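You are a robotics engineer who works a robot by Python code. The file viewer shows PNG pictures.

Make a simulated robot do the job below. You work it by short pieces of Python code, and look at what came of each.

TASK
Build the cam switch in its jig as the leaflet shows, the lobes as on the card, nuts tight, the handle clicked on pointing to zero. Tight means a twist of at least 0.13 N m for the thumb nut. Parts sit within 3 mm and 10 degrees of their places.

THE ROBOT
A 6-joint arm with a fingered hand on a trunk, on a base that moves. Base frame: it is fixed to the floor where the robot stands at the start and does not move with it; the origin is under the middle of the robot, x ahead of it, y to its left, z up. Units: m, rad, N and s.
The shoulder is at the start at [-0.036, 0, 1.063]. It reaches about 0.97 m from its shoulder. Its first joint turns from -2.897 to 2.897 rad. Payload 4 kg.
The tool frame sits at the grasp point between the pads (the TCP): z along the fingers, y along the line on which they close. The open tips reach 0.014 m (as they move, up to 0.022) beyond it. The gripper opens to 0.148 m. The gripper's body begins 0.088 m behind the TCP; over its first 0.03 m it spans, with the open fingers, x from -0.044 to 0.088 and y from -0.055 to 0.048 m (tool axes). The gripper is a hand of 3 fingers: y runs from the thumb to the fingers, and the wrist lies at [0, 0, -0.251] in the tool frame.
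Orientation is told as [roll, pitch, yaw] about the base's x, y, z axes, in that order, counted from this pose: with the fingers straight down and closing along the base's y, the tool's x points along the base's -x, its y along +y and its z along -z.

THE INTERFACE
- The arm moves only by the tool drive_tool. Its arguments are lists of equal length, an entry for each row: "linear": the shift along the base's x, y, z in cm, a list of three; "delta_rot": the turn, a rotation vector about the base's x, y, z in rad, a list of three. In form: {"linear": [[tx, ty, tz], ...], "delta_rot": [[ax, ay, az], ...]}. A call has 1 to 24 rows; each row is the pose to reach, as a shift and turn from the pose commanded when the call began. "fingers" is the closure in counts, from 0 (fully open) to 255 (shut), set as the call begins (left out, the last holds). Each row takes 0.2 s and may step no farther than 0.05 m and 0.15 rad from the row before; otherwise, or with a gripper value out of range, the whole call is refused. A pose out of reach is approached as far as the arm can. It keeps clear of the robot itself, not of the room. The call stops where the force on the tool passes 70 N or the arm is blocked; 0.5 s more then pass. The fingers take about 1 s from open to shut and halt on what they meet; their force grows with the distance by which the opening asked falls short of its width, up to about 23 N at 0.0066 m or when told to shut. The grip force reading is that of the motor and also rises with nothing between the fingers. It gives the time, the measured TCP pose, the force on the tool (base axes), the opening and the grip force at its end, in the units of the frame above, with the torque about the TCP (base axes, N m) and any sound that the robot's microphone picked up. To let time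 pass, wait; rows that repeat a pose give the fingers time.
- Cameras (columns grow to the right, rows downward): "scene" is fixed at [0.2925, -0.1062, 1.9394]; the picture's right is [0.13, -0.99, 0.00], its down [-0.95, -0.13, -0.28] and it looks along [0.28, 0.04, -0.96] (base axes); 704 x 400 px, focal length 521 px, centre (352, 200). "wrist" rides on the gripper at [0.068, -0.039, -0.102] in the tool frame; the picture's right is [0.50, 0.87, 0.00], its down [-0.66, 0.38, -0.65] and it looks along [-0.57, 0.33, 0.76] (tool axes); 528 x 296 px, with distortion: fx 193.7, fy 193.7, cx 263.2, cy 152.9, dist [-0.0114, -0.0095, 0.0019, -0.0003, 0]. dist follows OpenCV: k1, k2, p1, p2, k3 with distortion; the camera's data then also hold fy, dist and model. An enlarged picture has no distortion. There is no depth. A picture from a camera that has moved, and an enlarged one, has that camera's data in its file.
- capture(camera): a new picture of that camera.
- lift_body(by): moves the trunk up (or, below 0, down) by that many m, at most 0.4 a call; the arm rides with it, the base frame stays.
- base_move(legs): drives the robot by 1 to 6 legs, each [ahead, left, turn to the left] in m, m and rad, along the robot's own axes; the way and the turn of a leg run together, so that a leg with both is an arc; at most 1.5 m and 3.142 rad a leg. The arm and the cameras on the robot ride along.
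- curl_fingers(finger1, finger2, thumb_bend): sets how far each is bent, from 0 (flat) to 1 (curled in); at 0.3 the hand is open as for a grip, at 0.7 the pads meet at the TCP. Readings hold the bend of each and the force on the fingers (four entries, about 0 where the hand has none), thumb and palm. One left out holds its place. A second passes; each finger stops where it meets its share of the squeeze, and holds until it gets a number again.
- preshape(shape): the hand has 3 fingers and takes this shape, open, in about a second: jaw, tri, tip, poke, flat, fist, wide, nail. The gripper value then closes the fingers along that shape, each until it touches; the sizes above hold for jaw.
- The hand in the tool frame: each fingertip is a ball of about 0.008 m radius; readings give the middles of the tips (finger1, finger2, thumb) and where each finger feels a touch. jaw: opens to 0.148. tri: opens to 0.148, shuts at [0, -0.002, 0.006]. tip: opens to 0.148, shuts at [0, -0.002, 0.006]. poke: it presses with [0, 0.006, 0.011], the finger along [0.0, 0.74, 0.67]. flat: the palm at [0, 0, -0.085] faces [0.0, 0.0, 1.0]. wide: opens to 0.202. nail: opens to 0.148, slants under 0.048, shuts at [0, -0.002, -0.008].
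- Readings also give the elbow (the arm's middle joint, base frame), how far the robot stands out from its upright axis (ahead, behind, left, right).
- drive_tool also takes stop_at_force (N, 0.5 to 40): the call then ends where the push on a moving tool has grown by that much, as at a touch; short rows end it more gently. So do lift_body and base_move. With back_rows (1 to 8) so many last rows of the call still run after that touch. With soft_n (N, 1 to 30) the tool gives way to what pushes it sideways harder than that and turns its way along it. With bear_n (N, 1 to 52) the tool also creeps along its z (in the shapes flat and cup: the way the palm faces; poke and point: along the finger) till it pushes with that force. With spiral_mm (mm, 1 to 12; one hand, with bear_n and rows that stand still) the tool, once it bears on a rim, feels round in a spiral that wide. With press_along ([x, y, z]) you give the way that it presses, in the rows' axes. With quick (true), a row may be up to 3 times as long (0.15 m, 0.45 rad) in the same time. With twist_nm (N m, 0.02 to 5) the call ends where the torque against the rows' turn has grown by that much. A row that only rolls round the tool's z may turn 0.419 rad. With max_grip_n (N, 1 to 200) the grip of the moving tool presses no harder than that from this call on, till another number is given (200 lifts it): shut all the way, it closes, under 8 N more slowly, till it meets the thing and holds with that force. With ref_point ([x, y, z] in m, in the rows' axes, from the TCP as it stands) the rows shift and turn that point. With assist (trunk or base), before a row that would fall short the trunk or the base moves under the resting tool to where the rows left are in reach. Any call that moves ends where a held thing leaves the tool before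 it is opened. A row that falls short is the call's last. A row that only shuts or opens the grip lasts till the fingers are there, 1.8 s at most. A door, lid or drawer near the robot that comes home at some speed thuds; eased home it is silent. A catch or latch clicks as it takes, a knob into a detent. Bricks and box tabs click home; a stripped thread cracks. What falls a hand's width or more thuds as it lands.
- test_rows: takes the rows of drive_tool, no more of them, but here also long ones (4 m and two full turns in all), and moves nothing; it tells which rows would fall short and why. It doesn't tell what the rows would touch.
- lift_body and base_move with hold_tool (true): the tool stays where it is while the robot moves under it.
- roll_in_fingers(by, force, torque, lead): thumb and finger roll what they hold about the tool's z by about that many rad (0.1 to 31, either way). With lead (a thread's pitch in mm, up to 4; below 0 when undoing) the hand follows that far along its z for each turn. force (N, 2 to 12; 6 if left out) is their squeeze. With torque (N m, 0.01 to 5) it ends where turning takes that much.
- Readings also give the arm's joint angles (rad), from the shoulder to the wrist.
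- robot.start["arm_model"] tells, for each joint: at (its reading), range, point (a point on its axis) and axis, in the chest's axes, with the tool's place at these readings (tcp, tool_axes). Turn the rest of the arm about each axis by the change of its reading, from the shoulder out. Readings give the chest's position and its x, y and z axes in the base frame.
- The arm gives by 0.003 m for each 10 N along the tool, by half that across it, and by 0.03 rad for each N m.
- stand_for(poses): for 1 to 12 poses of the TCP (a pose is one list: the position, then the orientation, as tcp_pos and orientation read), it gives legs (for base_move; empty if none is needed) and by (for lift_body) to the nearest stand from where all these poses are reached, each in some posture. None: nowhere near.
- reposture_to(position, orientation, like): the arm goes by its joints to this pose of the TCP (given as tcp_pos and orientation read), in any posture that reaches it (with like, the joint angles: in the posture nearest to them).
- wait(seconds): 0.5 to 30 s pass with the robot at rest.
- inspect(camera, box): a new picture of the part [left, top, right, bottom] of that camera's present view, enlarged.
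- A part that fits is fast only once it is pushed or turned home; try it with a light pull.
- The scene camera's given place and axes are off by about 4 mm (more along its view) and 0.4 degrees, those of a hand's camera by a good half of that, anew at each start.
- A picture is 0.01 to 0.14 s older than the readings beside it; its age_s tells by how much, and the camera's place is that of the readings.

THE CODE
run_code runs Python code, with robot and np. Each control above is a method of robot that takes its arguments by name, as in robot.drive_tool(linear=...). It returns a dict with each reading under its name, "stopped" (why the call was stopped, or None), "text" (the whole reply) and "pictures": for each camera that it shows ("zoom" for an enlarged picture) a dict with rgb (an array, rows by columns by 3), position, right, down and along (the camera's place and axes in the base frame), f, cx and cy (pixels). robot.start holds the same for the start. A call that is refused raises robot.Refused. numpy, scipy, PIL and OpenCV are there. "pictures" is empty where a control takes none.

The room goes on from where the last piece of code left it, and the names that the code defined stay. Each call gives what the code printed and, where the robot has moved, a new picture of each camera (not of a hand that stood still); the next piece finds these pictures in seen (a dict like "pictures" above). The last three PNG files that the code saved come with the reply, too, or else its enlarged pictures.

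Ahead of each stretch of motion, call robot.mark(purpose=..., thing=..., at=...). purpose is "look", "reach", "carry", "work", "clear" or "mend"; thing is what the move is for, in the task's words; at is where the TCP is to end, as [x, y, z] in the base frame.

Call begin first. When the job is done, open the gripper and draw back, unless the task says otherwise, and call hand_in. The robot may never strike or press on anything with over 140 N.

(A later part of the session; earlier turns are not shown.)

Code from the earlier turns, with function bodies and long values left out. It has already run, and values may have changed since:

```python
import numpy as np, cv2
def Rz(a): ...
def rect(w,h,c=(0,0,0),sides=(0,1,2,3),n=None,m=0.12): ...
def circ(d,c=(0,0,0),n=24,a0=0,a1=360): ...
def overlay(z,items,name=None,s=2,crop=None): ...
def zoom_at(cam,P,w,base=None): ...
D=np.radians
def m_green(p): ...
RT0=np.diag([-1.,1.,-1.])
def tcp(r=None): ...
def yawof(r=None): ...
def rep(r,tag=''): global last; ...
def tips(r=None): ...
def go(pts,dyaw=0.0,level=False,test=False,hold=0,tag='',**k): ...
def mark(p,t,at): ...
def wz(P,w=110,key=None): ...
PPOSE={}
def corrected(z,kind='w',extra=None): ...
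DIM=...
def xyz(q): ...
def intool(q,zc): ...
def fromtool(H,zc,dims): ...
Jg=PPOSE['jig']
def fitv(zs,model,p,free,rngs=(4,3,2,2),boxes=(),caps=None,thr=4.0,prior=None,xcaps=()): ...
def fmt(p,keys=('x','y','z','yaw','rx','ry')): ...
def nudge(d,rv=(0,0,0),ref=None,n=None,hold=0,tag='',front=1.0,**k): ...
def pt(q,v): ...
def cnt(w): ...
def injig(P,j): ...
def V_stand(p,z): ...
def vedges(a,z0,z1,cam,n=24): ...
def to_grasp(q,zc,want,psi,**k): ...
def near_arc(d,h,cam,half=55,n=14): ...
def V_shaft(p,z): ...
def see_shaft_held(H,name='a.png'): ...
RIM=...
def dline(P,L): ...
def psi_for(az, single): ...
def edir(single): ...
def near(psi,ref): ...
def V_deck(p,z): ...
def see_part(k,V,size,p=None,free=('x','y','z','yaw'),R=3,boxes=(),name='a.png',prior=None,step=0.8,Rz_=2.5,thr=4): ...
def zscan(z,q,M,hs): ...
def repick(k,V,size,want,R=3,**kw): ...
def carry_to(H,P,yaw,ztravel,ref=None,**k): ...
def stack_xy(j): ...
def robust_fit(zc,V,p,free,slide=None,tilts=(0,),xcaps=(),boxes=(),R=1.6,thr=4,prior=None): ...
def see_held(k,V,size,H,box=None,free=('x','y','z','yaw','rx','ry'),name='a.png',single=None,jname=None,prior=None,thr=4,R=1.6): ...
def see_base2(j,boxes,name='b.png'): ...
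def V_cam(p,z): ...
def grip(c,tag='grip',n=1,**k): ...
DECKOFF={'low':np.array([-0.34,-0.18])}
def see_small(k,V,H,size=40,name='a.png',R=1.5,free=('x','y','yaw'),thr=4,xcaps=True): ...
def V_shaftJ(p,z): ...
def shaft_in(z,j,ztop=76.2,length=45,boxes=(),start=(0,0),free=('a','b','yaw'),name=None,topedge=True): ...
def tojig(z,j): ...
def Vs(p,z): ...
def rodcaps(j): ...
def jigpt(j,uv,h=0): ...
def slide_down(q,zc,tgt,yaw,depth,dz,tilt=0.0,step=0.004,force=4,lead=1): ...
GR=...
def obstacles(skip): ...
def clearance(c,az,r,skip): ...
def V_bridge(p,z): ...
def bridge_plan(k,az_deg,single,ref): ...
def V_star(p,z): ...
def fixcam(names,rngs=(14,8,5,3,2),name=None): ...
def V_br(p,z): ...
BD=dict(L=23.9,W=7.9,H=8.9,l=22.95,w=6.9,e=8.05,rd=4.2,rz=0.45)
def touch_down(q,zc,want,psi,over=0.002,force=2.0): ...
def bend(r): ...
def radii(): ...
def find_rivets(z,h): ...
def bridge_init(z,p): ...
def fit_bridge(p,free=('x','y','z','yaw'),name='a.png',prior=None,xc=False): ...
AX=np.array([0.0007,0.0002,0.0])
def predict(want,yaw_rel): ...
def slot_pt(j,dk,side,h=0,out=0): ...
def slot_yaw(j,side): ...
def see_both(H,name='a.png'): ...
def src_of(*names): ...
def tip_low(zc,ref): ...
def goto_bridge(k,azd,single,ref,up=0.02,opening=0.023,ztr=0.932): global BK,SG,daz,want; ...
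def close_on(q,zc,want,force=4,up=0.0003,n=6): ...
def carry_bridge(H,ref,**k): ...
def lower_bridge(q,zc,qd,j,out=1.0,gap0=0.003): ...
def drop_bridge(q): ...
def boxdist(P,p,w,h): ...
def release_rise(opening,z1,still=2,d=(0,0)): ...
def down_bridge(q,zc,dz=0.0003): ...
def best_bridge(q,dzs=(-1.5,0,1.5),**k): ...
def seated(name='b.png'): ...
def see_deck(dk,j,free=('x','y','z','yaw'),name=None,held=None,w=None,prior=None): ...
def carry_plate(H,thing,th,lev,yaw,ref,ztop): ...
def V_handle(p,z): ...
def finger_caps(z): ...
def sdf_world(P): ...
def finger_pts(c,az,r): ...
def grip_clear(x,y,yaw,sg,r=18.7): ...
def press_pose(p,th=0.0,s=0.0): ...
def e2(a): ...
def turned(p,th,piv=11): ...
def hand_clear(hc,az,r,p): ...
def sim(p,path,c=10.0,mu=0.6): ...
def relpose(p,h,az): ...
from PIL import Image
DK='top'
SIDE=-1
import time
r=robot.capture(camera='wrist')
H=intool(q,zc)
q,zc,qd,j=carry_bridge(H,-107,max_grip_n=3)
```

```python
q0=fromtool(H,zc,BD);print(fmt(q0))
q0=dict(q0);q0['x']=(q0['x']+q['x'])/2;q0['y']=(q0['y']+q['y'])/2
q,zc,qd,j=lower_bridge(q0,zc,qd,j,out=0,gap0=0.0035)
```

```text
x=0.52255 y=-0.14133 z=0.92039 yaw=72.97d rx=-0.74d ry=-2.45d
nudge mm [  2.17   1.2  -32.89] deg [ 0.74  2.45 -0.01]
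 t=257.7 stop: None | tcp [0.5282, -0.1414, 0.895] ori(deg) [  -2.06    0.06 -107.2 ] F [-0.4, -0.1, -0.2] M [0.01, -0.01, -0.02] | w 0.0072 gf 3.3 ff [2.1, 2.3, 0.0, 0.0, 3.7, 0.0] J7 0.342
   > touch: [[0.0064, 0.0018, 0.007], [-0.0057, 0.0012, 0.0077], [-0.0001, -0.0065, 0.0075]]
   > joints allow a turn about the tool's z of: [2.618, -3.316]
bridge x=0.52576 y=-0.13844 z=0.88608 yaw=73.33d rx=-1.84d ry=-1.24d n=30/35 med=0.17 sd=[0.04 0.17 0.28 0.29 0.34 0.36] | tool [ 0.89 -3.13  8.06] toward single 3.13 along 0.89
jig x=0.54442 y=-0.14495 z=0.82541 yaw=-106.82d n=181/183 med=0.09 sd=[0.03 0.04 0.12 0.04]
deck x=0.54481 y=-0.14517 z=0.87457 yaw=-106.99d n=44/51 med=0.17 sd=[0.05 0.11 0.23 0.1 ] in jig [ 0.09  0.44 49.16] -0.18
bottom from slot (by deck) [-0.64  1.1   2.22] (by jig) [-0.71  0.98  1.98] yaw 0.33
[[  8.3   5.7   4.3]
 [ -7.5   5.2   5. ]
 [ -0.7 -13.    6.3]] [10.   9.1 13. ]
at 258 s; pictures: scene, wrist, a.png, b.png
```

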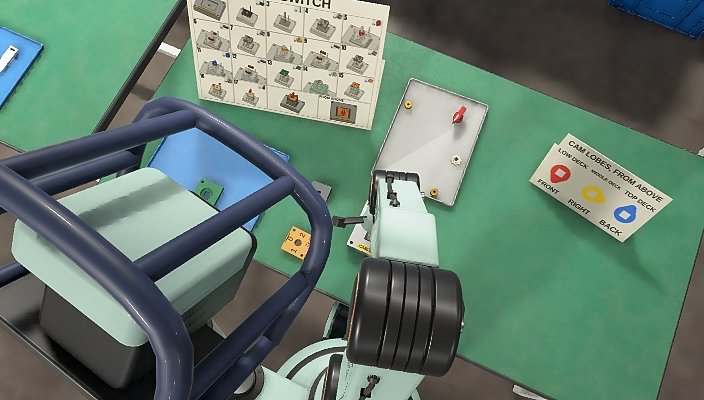

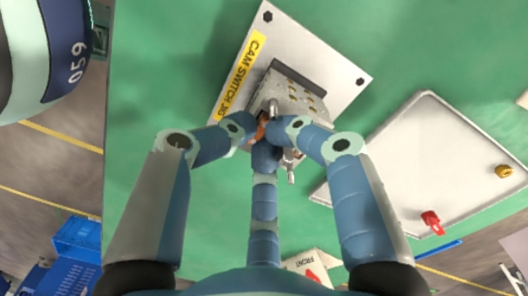

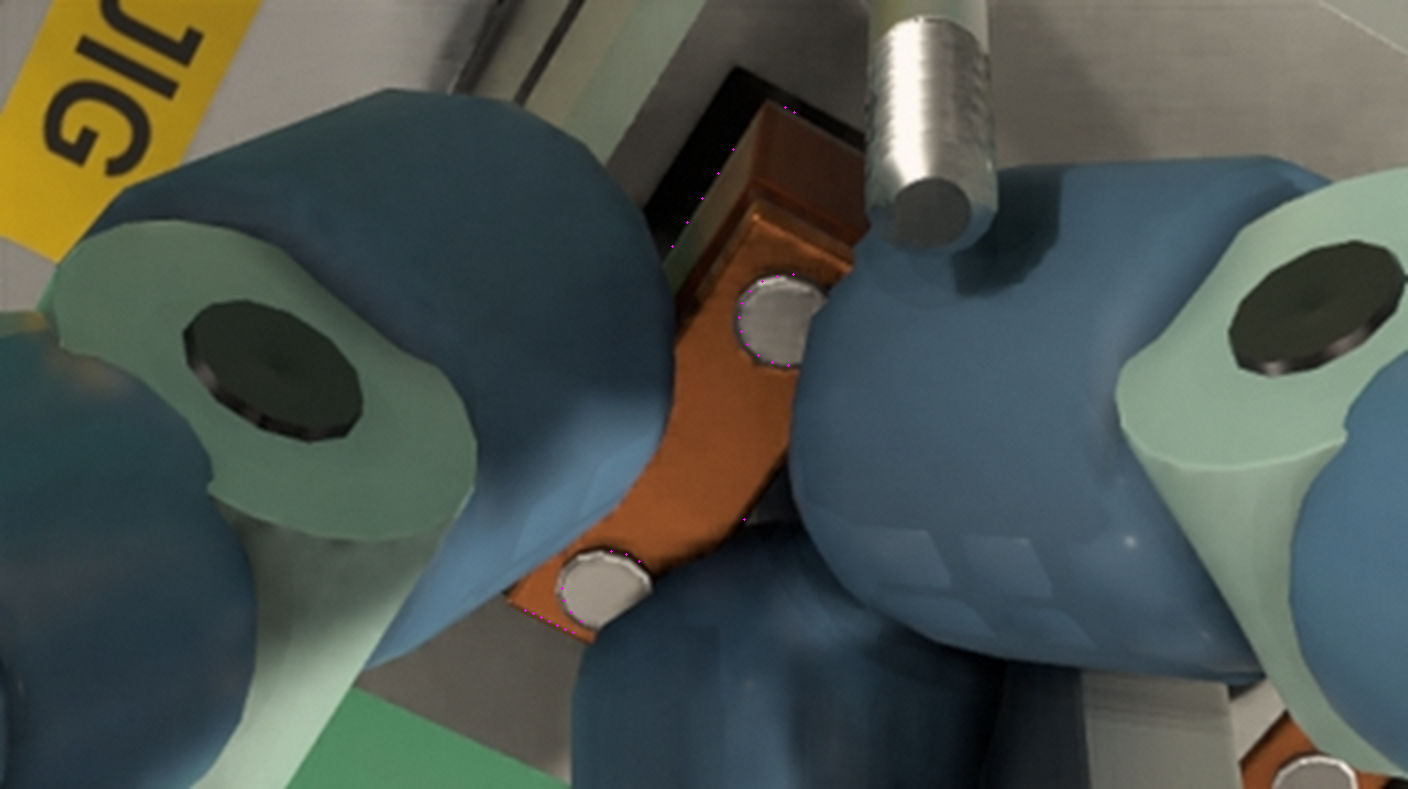

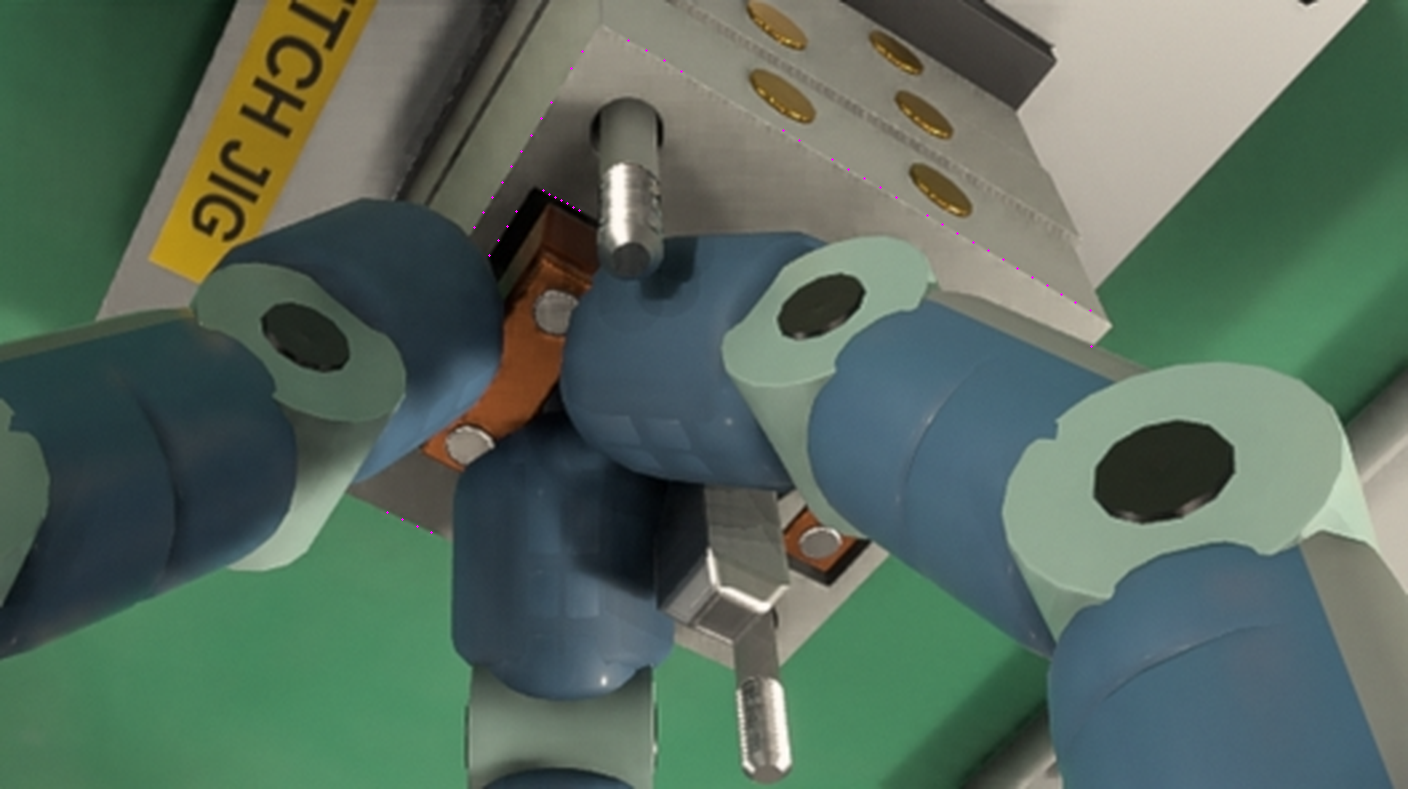

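```python
q1=fromtool(H,zc,BD);caps=[(a,b_,r*0.92) for a,b_,r in finger_caps(zc)]
q1=fitv(zc,V_br,q1,('x','y','yaw'),rngs=(5,3,2),caps=caps,xcaps=rodcaps(Jg));print(fmt(q1),intool(q1,zc)[0]*1000,injig(pt(q1,(0,0,-9.3)),qd)-[0,21*SIDE,0])
qa=dict(q)
for k_ in ('x','y','z','yaw','rx','ry'): qa[k_]=(q[k_]+q1[k_])/2
print(injig(pt(qa,(0,0,-9.3)),qd)-[0,21*SIDE,0])
slide_down(qa,zc,jigpt(qd,[0,21*SIDE]),slot_yaw(qd,SIDE),9.3,-0.0042,step=0.0014,force=3,lead=2)
print(tips(),radii())
zz=corrected(wz(pt(q,(0,0,-5)),88));overlay(zz,[],'a.png',s=2)
```

```text
x=0.52535 y=-0.13791 z=0.88694 yaw=73.56d rx=0.17d ry=-0.27d n=25/33 med=0.38 sd=[0.04 0.03 0.44] [ 1.2697 -3.7115  7.2254] [-1.29  0.31  3.07]
[-0.97  0.7   2.64]
side mm [-0.97 -0.74  0.  ] deg [ 0.    0.   -0.44]
 t=259.0 stop: None | tcp [0.5272, -0.1417, 0.8908] ori(deg) [  -2.18    0.   -107.72] F [-0.2, 0.4, 0.6] M [0.02, 0.04, 0.02] | w 0.0072 gf 3.0 ff [2.2, 2.1, 0.0, 0.0, 3.7, 0.0] J7 0.346
   > touch: [[0.0071, 0.001, 0.0078], [-0.0058, 0.0007, 0.007], [-0.0004, -0.0076, 0.0078]]
   > joints allow a turn about the tool's z of: [2.618, -3.316]
[[  8.3   5.7   4.3]
 [ -7.5   5.2   5. ]
 [ -0.7 -13.    6.3]] [10.   9.1 13. ]
at 259 s; pictures: scene, wrist, a.png
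```

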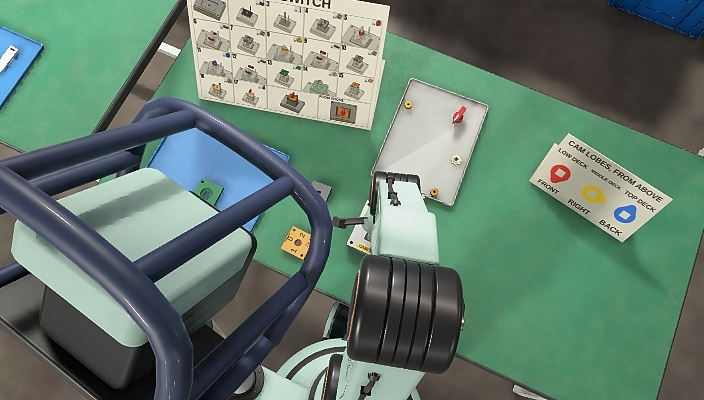

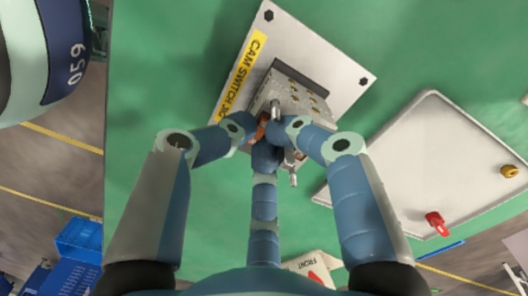

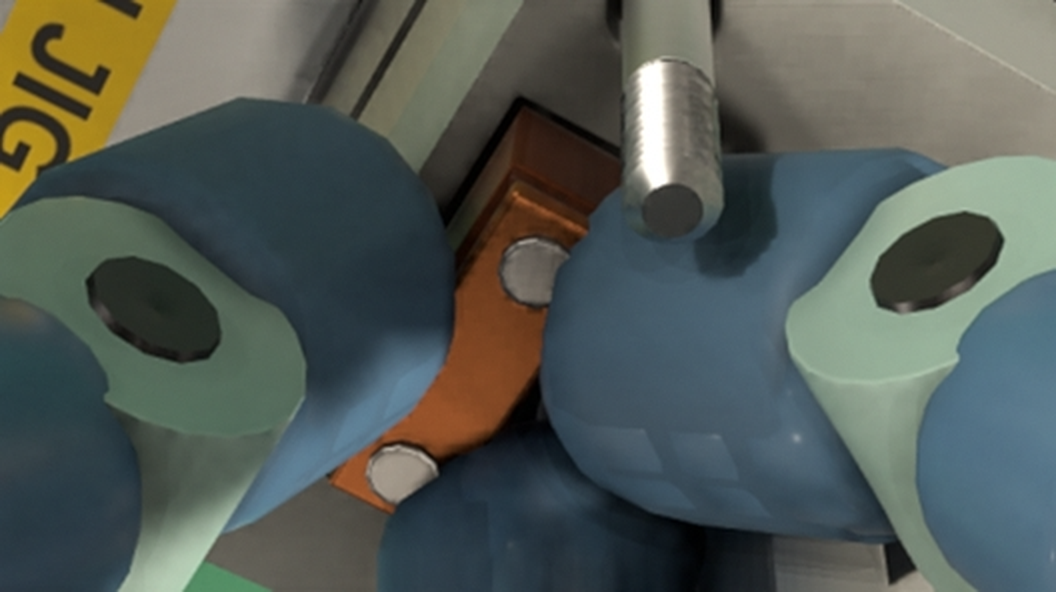

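```python
drop_bridge(q)
```

```text
open t=259.9 stop: None | tcp [0.5274, -0.1416, 0.8909] ori(deg) [  -2.06   -0.06 -107.72] F [-0.3, -0.1, -0.8] M [-0.02, -0.01, 0.02] | w 0.0181 gf 0.1 ff [0.0, 0.0, 0.1, 0.1, 0.0, 0.0] J7 0.346
   > joints allow a turn about the tool's z of: [2.618, -3.316]
[[ 15.5   8.    5.8]
 [-15.2   9.2   6.3]
 [  0.3 -16.7   6.1]] [17.4 17.8 16.7]
at 260 s; pictures: scene, wrist, a.png
```

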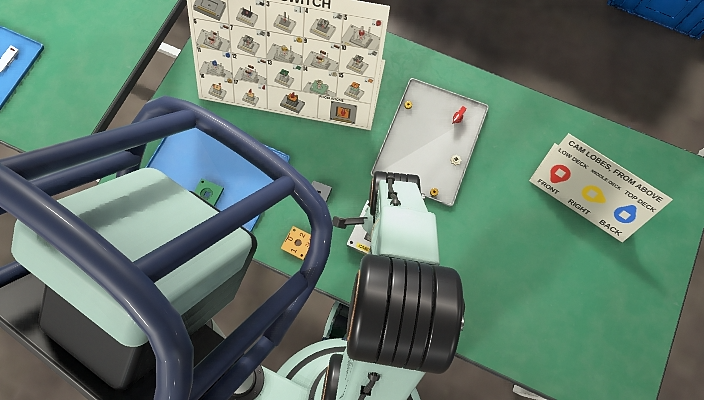

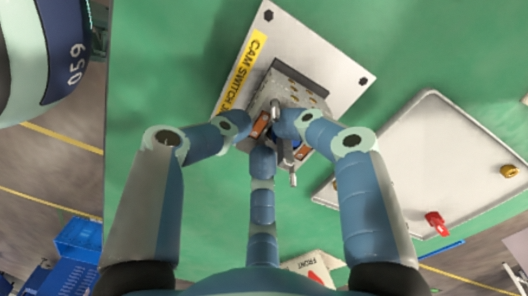

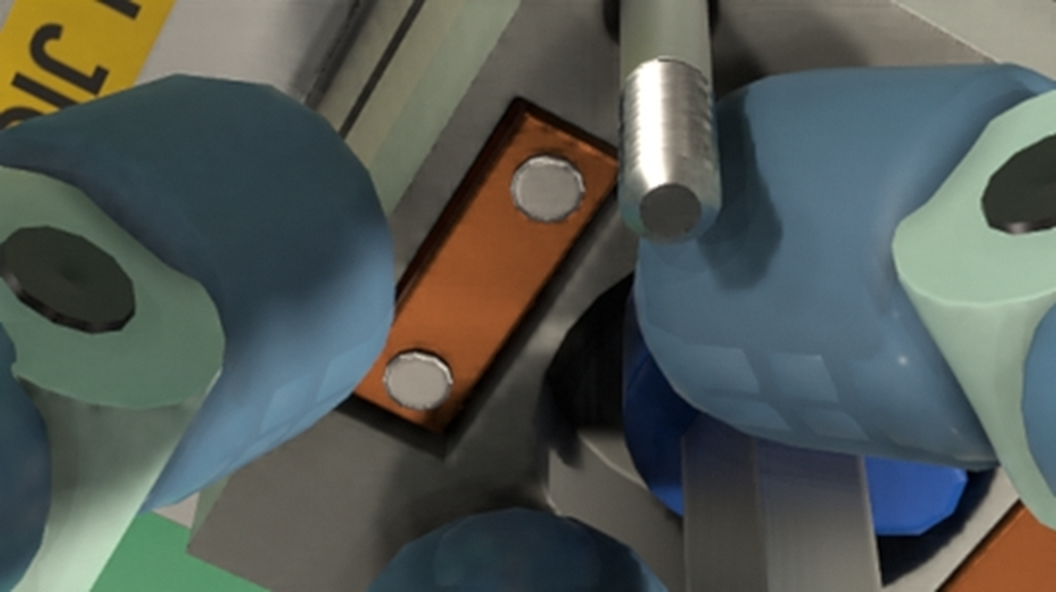

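```python
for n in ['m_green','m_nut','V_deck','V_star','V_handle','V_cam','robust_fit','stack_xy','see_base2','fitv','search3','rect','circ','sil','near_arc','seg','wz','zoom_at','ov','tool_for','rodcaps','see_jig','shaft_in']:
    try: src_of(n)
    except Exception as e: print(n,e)
print(DIM);print(PPOSE['green'],PPOSE['dial'],PPOSE['star'],PPOSE['nut1'],PPOSE['nut2']);print(RIM);print(GR)
r=robot.inspect(camera='scene',box=[190,40,290,125]);Image.fromarray(r['pictures']['zoom']['rgb']).save('a.png')
r=robot.inspect(camera='scene',box=[270,50,390,130]);Image.fromarray(r['pictures']['zoom']['rgb']).save('b.png')
```

```text
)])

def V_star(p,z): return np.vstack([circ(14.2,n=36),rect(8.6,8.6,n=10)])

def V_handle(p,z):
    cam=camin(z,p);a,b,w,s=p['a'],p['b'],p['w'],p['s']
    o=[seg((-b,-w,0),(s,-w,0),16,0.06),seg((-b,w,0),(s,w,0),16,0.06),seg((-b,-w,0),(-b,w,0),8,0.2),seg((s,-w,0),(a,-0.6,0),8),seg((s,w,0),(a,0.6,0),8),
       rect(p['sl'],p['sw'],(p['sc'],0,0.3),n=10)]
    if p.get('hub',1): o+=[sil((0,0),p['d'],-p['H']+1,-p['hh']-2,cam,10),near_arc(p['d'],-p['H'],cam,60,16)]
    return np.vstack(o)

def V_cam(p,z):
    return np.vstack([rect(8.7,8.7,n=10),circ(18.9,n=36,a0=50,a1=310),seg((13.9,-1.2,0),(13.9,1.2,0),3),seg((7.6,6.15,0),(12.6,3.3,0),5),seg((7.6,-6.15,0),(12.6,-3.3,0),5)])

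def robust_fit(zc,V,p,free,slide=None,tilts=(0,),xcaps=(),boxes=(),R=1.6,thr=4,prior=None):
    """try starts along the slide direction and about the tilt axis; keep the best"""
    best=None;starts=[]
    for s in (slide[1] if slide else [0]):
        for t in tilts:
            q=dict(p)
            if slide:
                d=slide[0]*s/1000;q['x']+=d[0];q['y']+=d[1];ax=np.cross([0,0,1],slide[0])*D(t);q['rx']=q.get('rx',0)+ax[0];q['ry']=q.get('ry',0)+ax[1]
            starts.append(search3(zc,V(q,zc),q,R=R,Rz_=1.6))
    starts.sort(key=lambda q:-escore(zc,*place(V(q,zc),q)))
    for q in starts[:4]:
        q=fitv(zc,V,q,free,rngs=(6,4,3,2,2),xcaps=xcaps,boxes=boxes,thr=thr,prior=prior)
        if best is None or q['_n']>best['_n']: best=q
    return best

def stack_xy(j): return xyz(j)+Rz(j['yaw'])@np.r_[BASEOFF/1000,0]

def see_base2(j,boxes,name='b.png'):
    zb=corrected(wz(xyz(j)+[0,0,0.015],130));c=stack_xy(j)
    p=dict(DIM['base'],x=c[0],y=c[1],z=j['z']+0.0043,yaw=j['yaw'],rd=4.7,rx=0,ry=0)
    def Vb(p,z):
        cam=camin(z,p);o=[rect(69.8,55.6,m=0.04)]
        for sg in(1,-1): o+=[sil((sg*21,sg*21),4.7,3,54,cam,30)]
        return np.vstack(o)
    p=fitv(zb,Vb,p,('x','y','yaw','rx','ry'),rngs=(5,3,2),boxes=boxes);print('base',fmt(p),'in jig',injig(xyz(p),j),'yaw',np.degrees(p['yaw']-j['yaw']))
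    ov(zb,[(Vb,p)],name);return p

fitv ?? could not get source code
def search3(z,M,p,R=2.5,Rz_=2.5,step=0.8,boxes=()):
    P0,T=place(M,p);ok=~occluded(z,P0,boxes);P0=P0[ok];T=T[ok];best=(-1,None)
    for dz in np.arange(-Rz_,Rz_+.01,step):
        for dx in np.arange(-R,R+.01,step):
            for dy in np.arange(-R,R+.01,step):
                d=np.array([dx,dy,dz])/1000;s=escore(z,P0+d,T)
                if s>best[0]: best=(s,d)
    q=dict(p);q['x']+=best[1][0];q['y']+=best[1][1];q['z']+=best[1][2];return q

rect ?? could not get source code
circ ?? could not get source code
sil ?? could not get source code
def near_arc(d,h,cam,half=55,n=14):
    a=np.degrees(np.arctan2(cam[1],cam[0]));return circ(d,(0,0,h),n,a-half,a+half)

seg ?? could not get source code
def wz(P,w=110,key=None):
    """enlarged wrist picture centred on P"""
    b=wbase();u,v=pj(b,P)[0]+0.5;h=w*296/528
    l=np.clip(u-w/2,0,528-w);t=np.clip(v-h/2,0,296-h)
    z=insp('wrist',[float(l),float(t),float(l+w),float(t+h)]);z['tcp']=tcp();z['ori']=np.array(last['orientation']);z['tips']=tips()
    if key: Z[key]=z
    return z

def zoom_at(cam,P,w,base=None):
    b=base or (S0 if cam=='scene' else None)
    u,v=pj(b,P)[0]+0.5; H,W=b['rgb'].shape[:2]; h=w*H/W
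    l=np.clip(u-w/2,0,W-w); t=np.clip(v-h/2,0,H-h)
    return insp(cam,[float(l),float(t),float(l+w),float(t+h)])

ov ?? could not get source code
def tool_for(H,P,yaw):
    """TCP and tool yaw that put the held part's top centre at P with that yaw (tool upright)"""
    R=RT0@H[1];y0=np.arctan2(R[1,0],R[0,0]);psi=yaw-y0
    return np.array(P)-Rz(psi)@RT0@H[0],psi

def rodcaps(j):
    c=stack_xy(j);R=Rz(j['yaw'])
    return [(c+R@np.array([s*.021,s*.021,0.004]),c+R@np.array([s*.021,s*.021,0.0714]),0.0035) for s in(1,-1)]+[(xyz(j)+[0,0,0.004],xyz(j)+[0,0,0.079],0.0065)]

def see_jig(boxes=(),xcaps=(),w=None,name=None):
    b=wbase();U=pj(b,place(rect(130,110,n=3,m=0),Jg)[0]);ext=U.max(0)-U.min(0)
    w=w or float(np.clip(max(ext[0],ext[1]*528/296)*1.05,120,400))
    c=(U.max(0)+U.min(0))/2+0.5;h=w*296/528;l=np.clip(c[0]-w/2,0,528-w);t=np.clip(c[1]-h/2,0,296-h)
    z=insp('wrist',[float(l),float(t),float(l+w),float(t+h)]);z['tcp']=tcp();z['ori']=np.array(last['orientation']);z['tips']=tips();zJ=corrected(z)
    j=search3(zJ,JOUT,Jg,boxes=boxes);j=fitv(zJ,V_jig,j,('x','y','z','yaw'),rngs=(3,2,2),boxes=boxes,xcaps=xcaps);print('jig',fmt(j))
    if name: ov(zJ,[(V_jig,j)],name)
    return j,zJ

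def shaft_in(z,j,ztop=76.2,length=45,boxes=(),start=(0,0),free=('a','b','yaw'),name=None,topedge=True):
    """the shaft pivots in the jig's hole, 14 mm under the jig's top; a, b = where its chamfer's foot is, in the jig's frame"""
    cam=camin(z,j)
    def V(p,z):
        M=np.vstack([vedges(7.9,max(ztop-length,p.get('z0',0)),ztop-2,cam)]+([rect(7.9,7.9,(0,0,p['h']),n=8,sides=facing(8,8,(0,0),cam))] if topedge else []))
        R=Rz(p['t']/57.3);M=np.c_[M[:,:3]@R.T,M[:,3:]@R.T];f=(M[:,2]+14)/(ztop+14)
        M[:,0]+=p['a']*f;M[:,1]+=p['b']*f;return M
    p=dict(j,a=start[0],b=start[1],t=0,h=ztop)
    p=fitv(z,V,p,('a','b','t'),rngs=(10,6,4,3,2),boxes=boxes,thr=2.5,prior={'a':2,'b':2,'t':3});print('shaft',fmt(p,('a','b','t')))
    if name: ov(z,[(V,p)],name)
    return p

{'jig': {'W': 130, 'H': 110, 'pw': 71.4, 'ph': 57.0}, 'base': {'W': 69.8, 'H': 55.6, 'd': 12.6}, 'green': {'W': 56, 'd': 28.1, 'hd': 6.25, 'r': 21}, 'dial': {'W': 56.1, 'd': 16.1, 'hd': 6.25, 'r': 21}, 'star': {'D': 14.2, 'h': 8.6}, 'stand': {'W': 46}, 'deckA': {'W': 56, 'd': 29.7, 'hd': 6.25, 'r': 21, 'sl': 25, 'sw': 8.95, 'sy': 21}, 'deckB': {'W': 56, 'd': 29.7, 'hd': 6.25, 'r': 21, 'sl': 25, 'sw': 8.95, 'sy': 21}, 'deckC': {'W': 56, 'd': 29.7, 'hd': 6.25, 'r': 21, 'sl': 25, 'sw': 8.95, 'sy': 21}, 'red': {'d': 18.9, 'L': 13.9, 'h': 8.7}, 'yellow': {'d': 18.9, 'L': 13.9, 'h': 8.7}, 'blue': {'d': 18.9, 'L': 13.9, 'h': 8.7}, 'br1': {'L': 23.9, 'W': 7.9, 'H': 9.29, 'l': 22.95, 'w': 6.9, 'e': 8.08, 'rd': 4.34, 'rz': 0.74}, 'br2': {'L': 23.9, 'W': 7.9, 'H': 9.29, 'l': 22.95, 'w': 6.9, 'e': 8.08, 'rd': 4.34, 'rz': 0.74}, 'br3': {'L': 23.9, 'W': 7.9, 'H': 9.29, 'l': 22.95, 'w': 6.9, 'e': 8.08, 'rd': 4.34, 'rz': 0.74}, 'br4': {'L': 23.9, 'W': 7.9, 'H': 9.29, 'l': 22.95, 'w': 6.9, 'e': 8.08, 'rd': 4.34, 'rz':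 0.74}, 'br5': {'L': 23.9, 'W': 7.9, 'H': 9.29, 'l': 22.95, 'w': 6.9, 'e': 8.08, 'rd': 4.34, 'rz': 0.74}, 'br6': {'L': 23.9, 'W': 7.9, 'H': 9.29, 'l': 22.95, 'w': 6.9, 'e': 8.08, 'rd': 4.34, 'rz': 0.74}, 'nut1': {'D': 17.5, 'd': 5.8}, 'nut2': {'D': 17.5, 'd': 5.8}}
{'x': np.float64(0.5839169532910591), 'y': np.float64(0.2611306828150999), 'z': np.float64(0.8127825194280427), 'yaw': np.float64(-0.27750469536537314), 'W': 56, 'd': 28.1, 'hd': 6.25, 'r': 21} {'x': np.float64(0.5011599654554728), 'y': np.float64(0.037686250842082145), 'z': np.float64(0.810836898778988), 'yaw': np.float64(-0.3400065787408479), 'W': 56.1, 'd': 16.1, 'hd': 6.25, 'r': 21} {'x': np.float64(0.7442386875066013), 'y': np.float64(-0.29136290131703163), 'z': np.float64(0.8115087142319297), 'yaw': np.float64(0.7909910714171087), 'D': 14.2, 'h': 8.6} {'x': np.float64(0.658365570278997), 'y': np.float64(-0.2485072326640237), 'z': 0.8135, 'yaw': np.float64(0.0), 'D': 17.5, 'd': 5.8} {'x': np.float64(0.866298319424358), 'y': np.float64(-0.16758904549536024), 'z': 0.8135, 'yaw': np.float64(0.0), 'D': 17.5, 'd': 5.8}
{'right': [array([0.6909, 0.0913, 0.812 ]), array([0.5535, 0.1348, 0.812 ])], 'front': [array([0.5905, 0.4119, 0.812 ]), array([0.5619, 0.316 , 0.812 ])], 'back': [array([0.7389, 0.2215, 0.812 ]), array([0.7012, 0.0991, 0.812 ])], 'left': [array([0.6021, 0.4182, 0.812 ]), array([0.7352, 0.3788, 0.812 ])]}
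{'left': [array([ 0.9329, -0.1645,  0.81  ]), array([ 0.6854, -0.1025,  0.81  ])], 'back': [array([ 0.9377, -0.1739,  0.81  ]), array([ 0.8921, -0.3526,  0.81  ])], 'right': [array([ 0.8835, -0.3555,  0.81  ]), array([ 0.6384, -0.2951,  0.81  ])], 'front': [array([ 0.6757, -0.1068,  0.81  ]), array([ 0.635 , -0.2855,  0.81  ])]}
at 260 s; pictures: a.png, b.png
```

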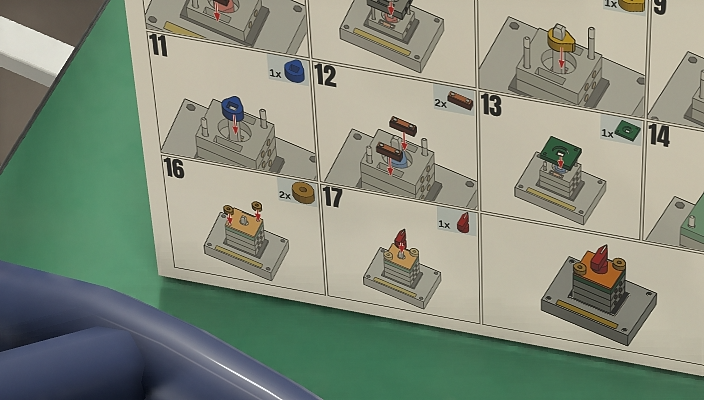

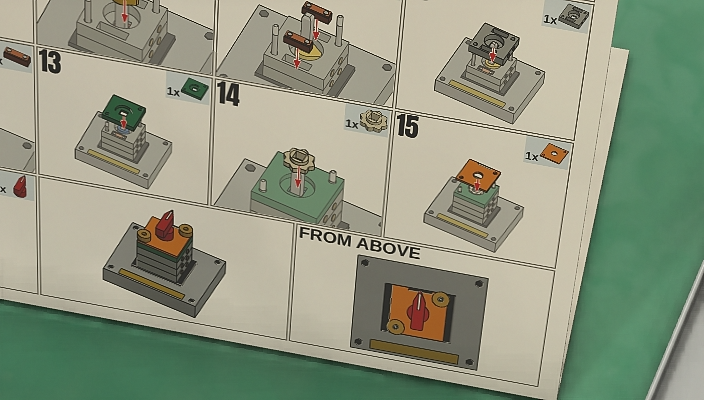

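```python
def V_green(p,z): return np.vstack([rect(56,56,m=0.04),circ(p.get('d',28.1),n=48),circ(6.25,(21,21,0),16),circ(6.25,(-21,-21,0),16)])
def V_dial(p,z): return np.vstack([rect(56.1,56.1,m=0.04),circ(p.get('d',16.1),n=40),circ(6.25,(21,21,0),16),circ(6.25,(-21,-21,0),16)])
print(m_green(PPOSE['green']).shape, np.round(m_green(PPOSE['green'])[-40::8],1))
SG='f2';want=-edir(SG)*0.0045+[0,0,0.002]
psi=near(psi_for(PPOSE['green']['yaw'],SG),D(-45));T=xyz(PPOSE['green'])-Rz(psi)@RT0@(want+AX);print(T,np.degrees(psi))
mark('clear','contact bridge',tcp()+[0,0,0.04])
p0=tcp();rep(robot.drive_tool(linear=[[0,0,0.5],[0,0,1.6],[0,0,3.0],[0,0,4.2]],delta_rot=[[0,0,0]]*4),'rise')
mark('reach','green plate',T)
p0=tcp()
go([[p0[0],p0[1],0.945],[T[0],T[1]-0.03,0.93],T+[0,0,0.035]],dyaw=psi-yawof(),level=True,fingers=cnt(0.076),rad=0.04,yspan=(0.1,0.85),v=0.04)
q,zc=see_part('green',V_green,80,R=4)
```

```text
(184, 6) [[-10.7  -9.1   0.    0.6  -0.8   0. ]
 [  5.4 -13.    0.    0.9   0.4   0. ]
 [ 24.   21.8   0.   -0.3   1.    0. ]
 [ 20.2  18.    0.    1.   -0.3   0. ]
 [-23.2 -18.8   0.   -0.7  -0.7   0. ]]
[0.5886 0.2593 0.8148] -45.89984783949949
rise t=261.2 stop: None | tcp [0.5263, -0.1415, 0.9328] ori(deg) [  -2.06   -0.06 -107.72] F [0.4, 0.1, 0.6] M [0.03, -0.01, -0.01] | w 0.0181 gf 0.0 ff [0.0, 0.0, 0.0, 0.0, 0.0, 0.0] J7 0.34
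   > joints allow a turn about the tool's z of: [2.618, -3.316]
 t=264.6 stop: None | tcp [0.5876, 0.2581, 0.8507] ori(deg) [ -0.34   0.11 -45.89] F [-0.1, -0.2, 0.3] M [0.04, -0.01, -0.01] | w 0.0754 gf 0.0 ff [0.0, 0.0, 0.1, 0.0, 0.0, 0.0] J7 0.218
   > joints allow a turn about the tool's z of: [2.793, -3.142]
green x=0.58307 y=0.26074 z=0.81487 yaw=-15.83d n=200/200 med=0.16 sd=[0.04 0.02 0.07 0.05] | d [-0.85 -0.39  2.09] tool [ 5.65 -0.79 36.23]
at 265 s; pictures: scene, wrist, a.png
```

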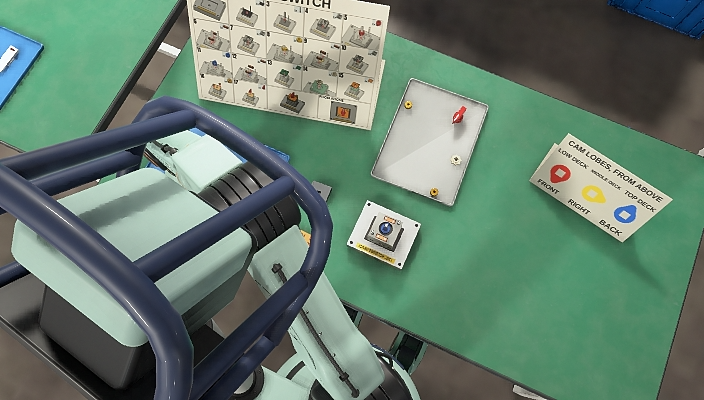

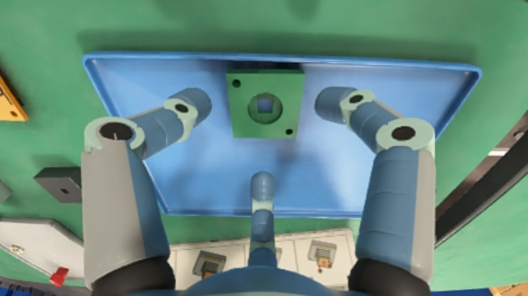

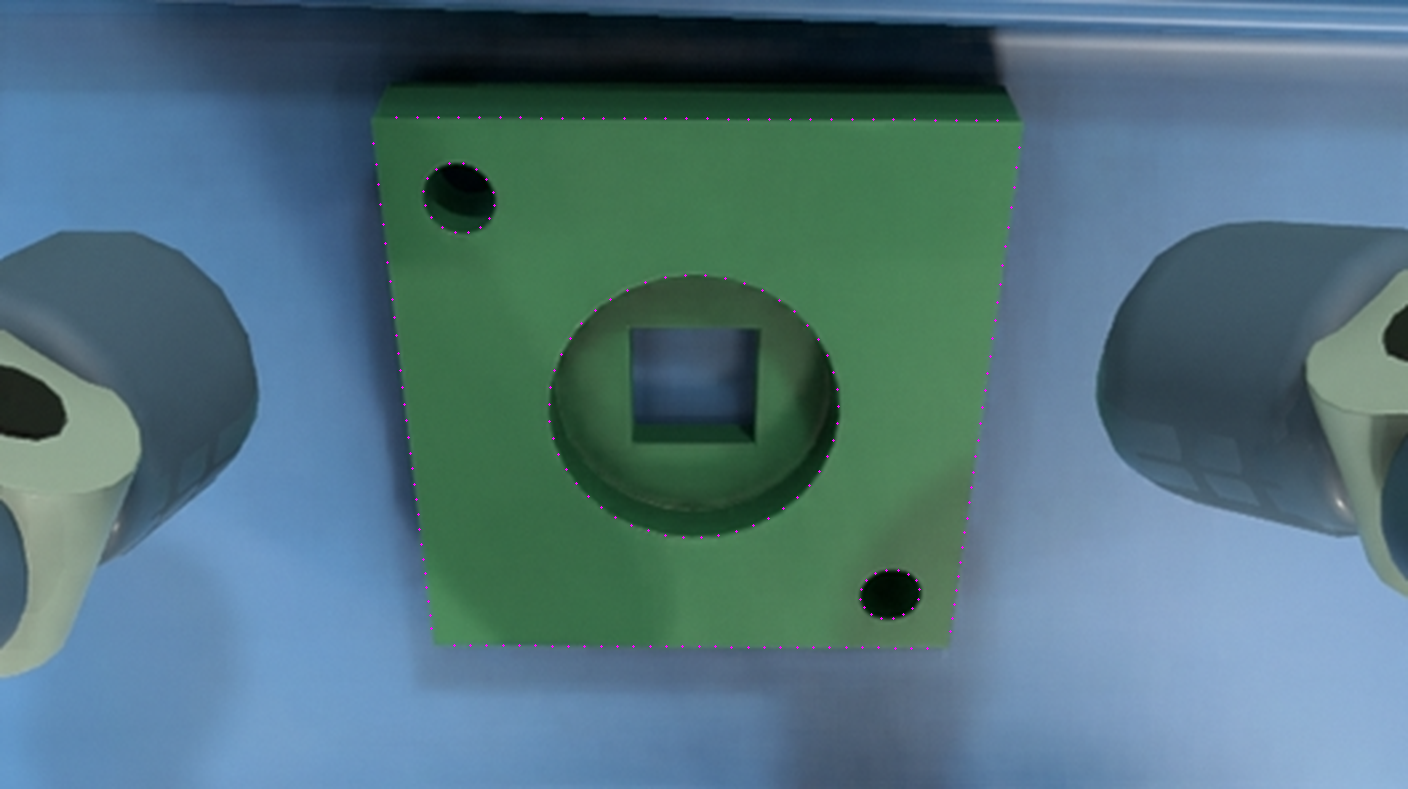

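```python
zs=zoom_at('scene',xyz(Jg)+[0,0,0.04],70);Image.fromarray(zs['rgb']).resize((1408,800),Image.LANCZOS).save('b.png')
PPOSE['green']={k:v for k,v in q.items() if k[0]!='_'}
want=-edir(SG)*0.0045+[0,0,0.0058]
to_grasp(q,zc,want,near(psi_for(q['yaw'],SG),yawof()),n=6,front=0.4,stop_at_force=3)
q,zc=repick('green',V_green,80,want);print((want+AX)*1000,tips(),radii())
```

```text
nudge mm [ -0.06   1.54 -30.41] deg [ 0.15 -0.37  0.  ]
 t=266.3 stop: None | tcp [0.5899, 0.2592, 0.8198] ori(deg) [  0.11  -0.06 -45.78] F [-0.4, -0.5, 0.2] M [0.04, -0.02, 0.01] | w 0.0754 gf 0.0 ff [0.4, 0.0, 0.1, 0.0, 0.1, 0.1] J7 0.239
   > touch: [[0.0414, 0.0233, 0.0148], -, -]
   > joints allow a turn about the tool's z of: [2.793, -3.142]
green x=0.58382 y=0.26111 z=0.81307 yaw=-15.79d n=195/195 med=0.15 sd=[0.04 0.02 0.06 0.05] | d [-1.32 -0.32  0.3 ] tool [ 5.29 -3.22  5.49]
[ 4.5971 -2.05    5.8   ] [[ 40.5  23.    5.9]
 [-40.   22.8   6.6]
 [ -0.1 -46.    6.2]] [46.6 46.  46. ]
at 266 s; pictures: scene, wrist, b.png, a.png
```

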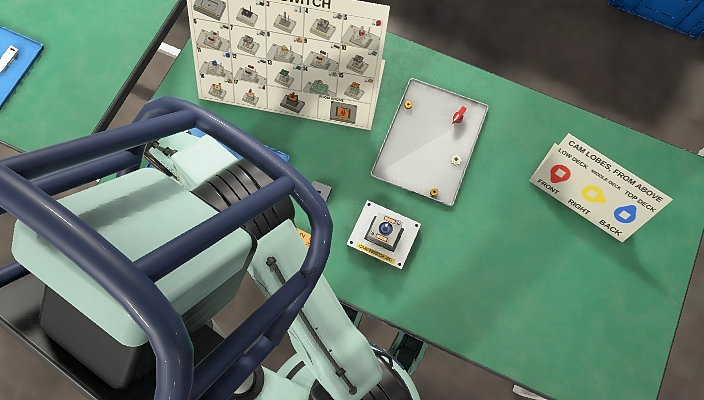

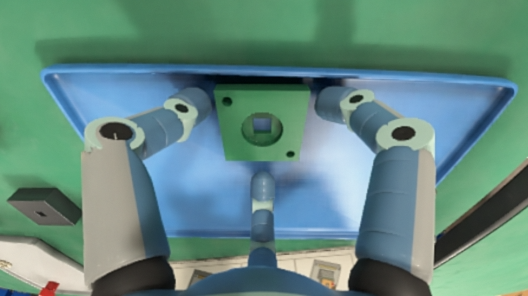

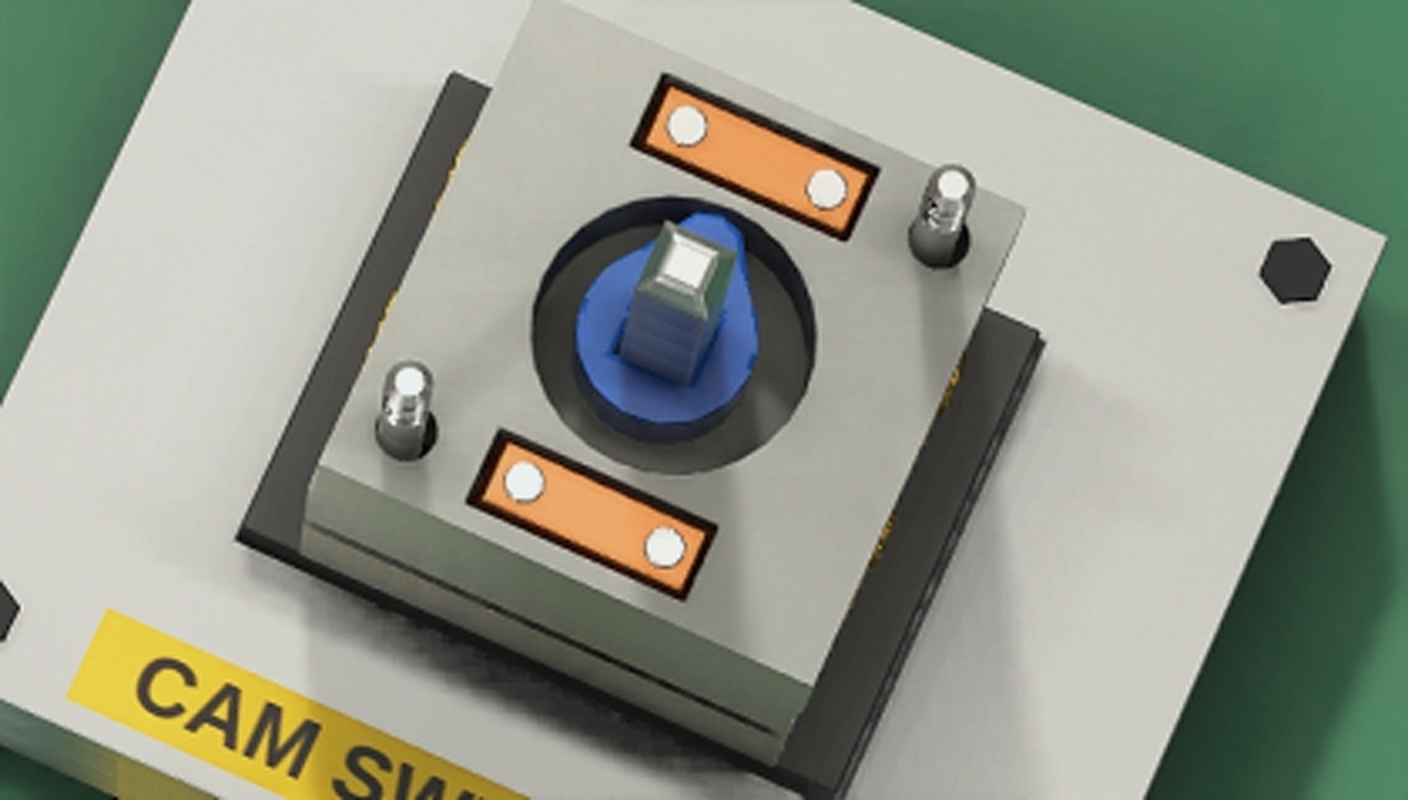

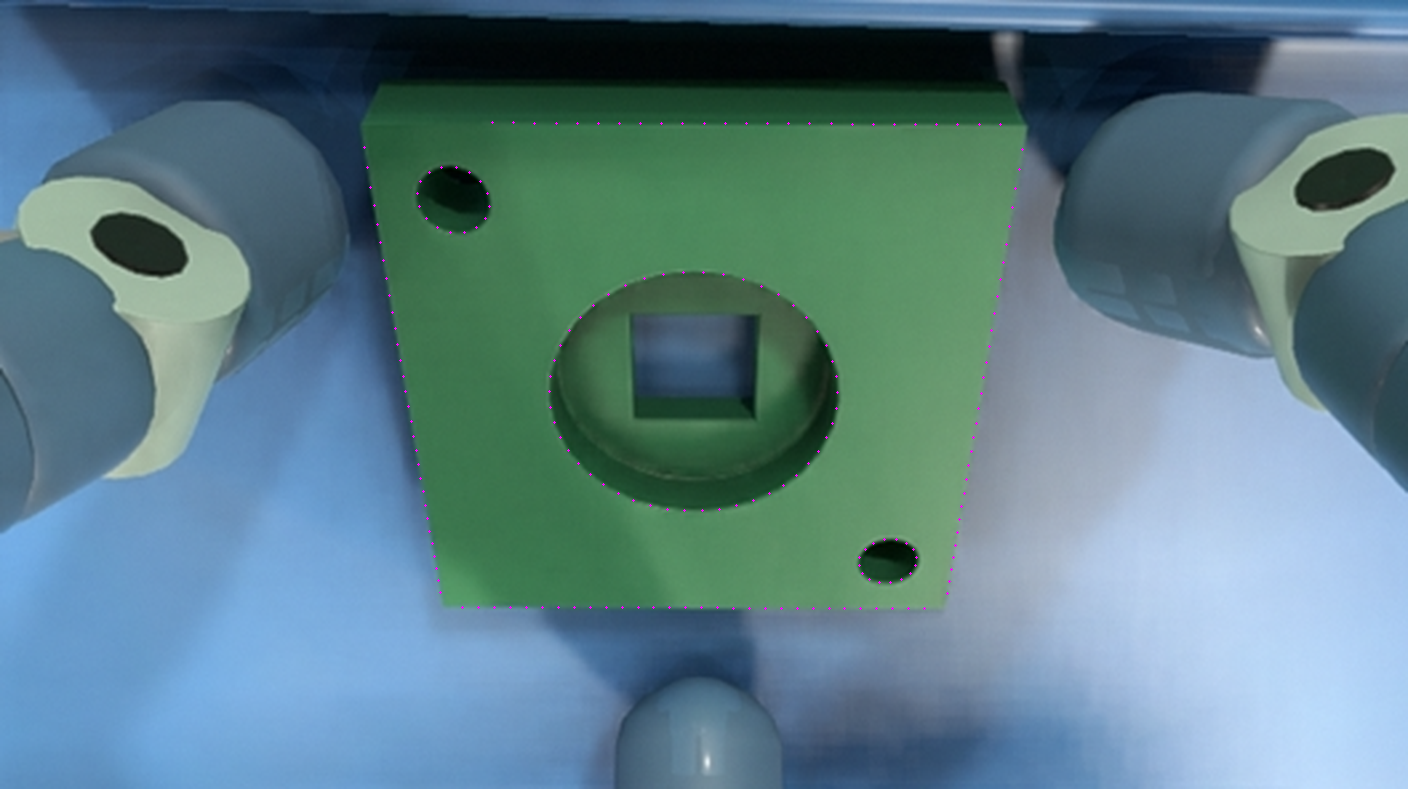

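```python
rep(robot.drive_tool(linear=[[0,0,0.05]]*5,delta_rot=[[0,0,0]]*5,fingers=255,max_grip_n=10),'grip');print(tips(),radii())
q,zc=repick('green',V_green,80,intool(q,zc)[0]-AX+[0,0,0.0005],free=('x','y','z','yaw','rx','ry'))
```

```text
grip t=268.2 stop: None | tcp [0.5899, 0.2594, 0.8198] ori(deg) [  0.11  -0.06 -45.78] F [-0.1, -0.1, -0.1] M [-0.01, 0.0, -0.02] | w 0.0564 gf 10.0 ff [7.4, 6.3, 0.1, 0.0, 7.4, 0.1] J7 0.239
   > mean force: [0.05, -0.3, 0.23]
   > touch: [[0.0313, 0.0155, 0.0056], [-0.0177, 0.0093, 0.0047], [0.0028, -0.0328, 0.0055]]
   > joints allow a turn about the tool's z of: [2.793, -3.142]
[[ 33.7  20.7   5.9]
 [-22.9  13.    4.2]
 [  0.2 -38.2   6.2]] [39.5 26.3 38.2]
green x=0.58195 y=0.26262 z=0.81405 yaw=-16.40d rx=-0.50d ry=-1.40d n=171/173 med=0.16 sd=[0.05 0.03 0.09 0.06 0.14 0.12] | d [-1.79  1.3   1.47] tool [ 7.47 -3.6   4.52]
at 268 s; pictures: scene, wrist, a.png
```

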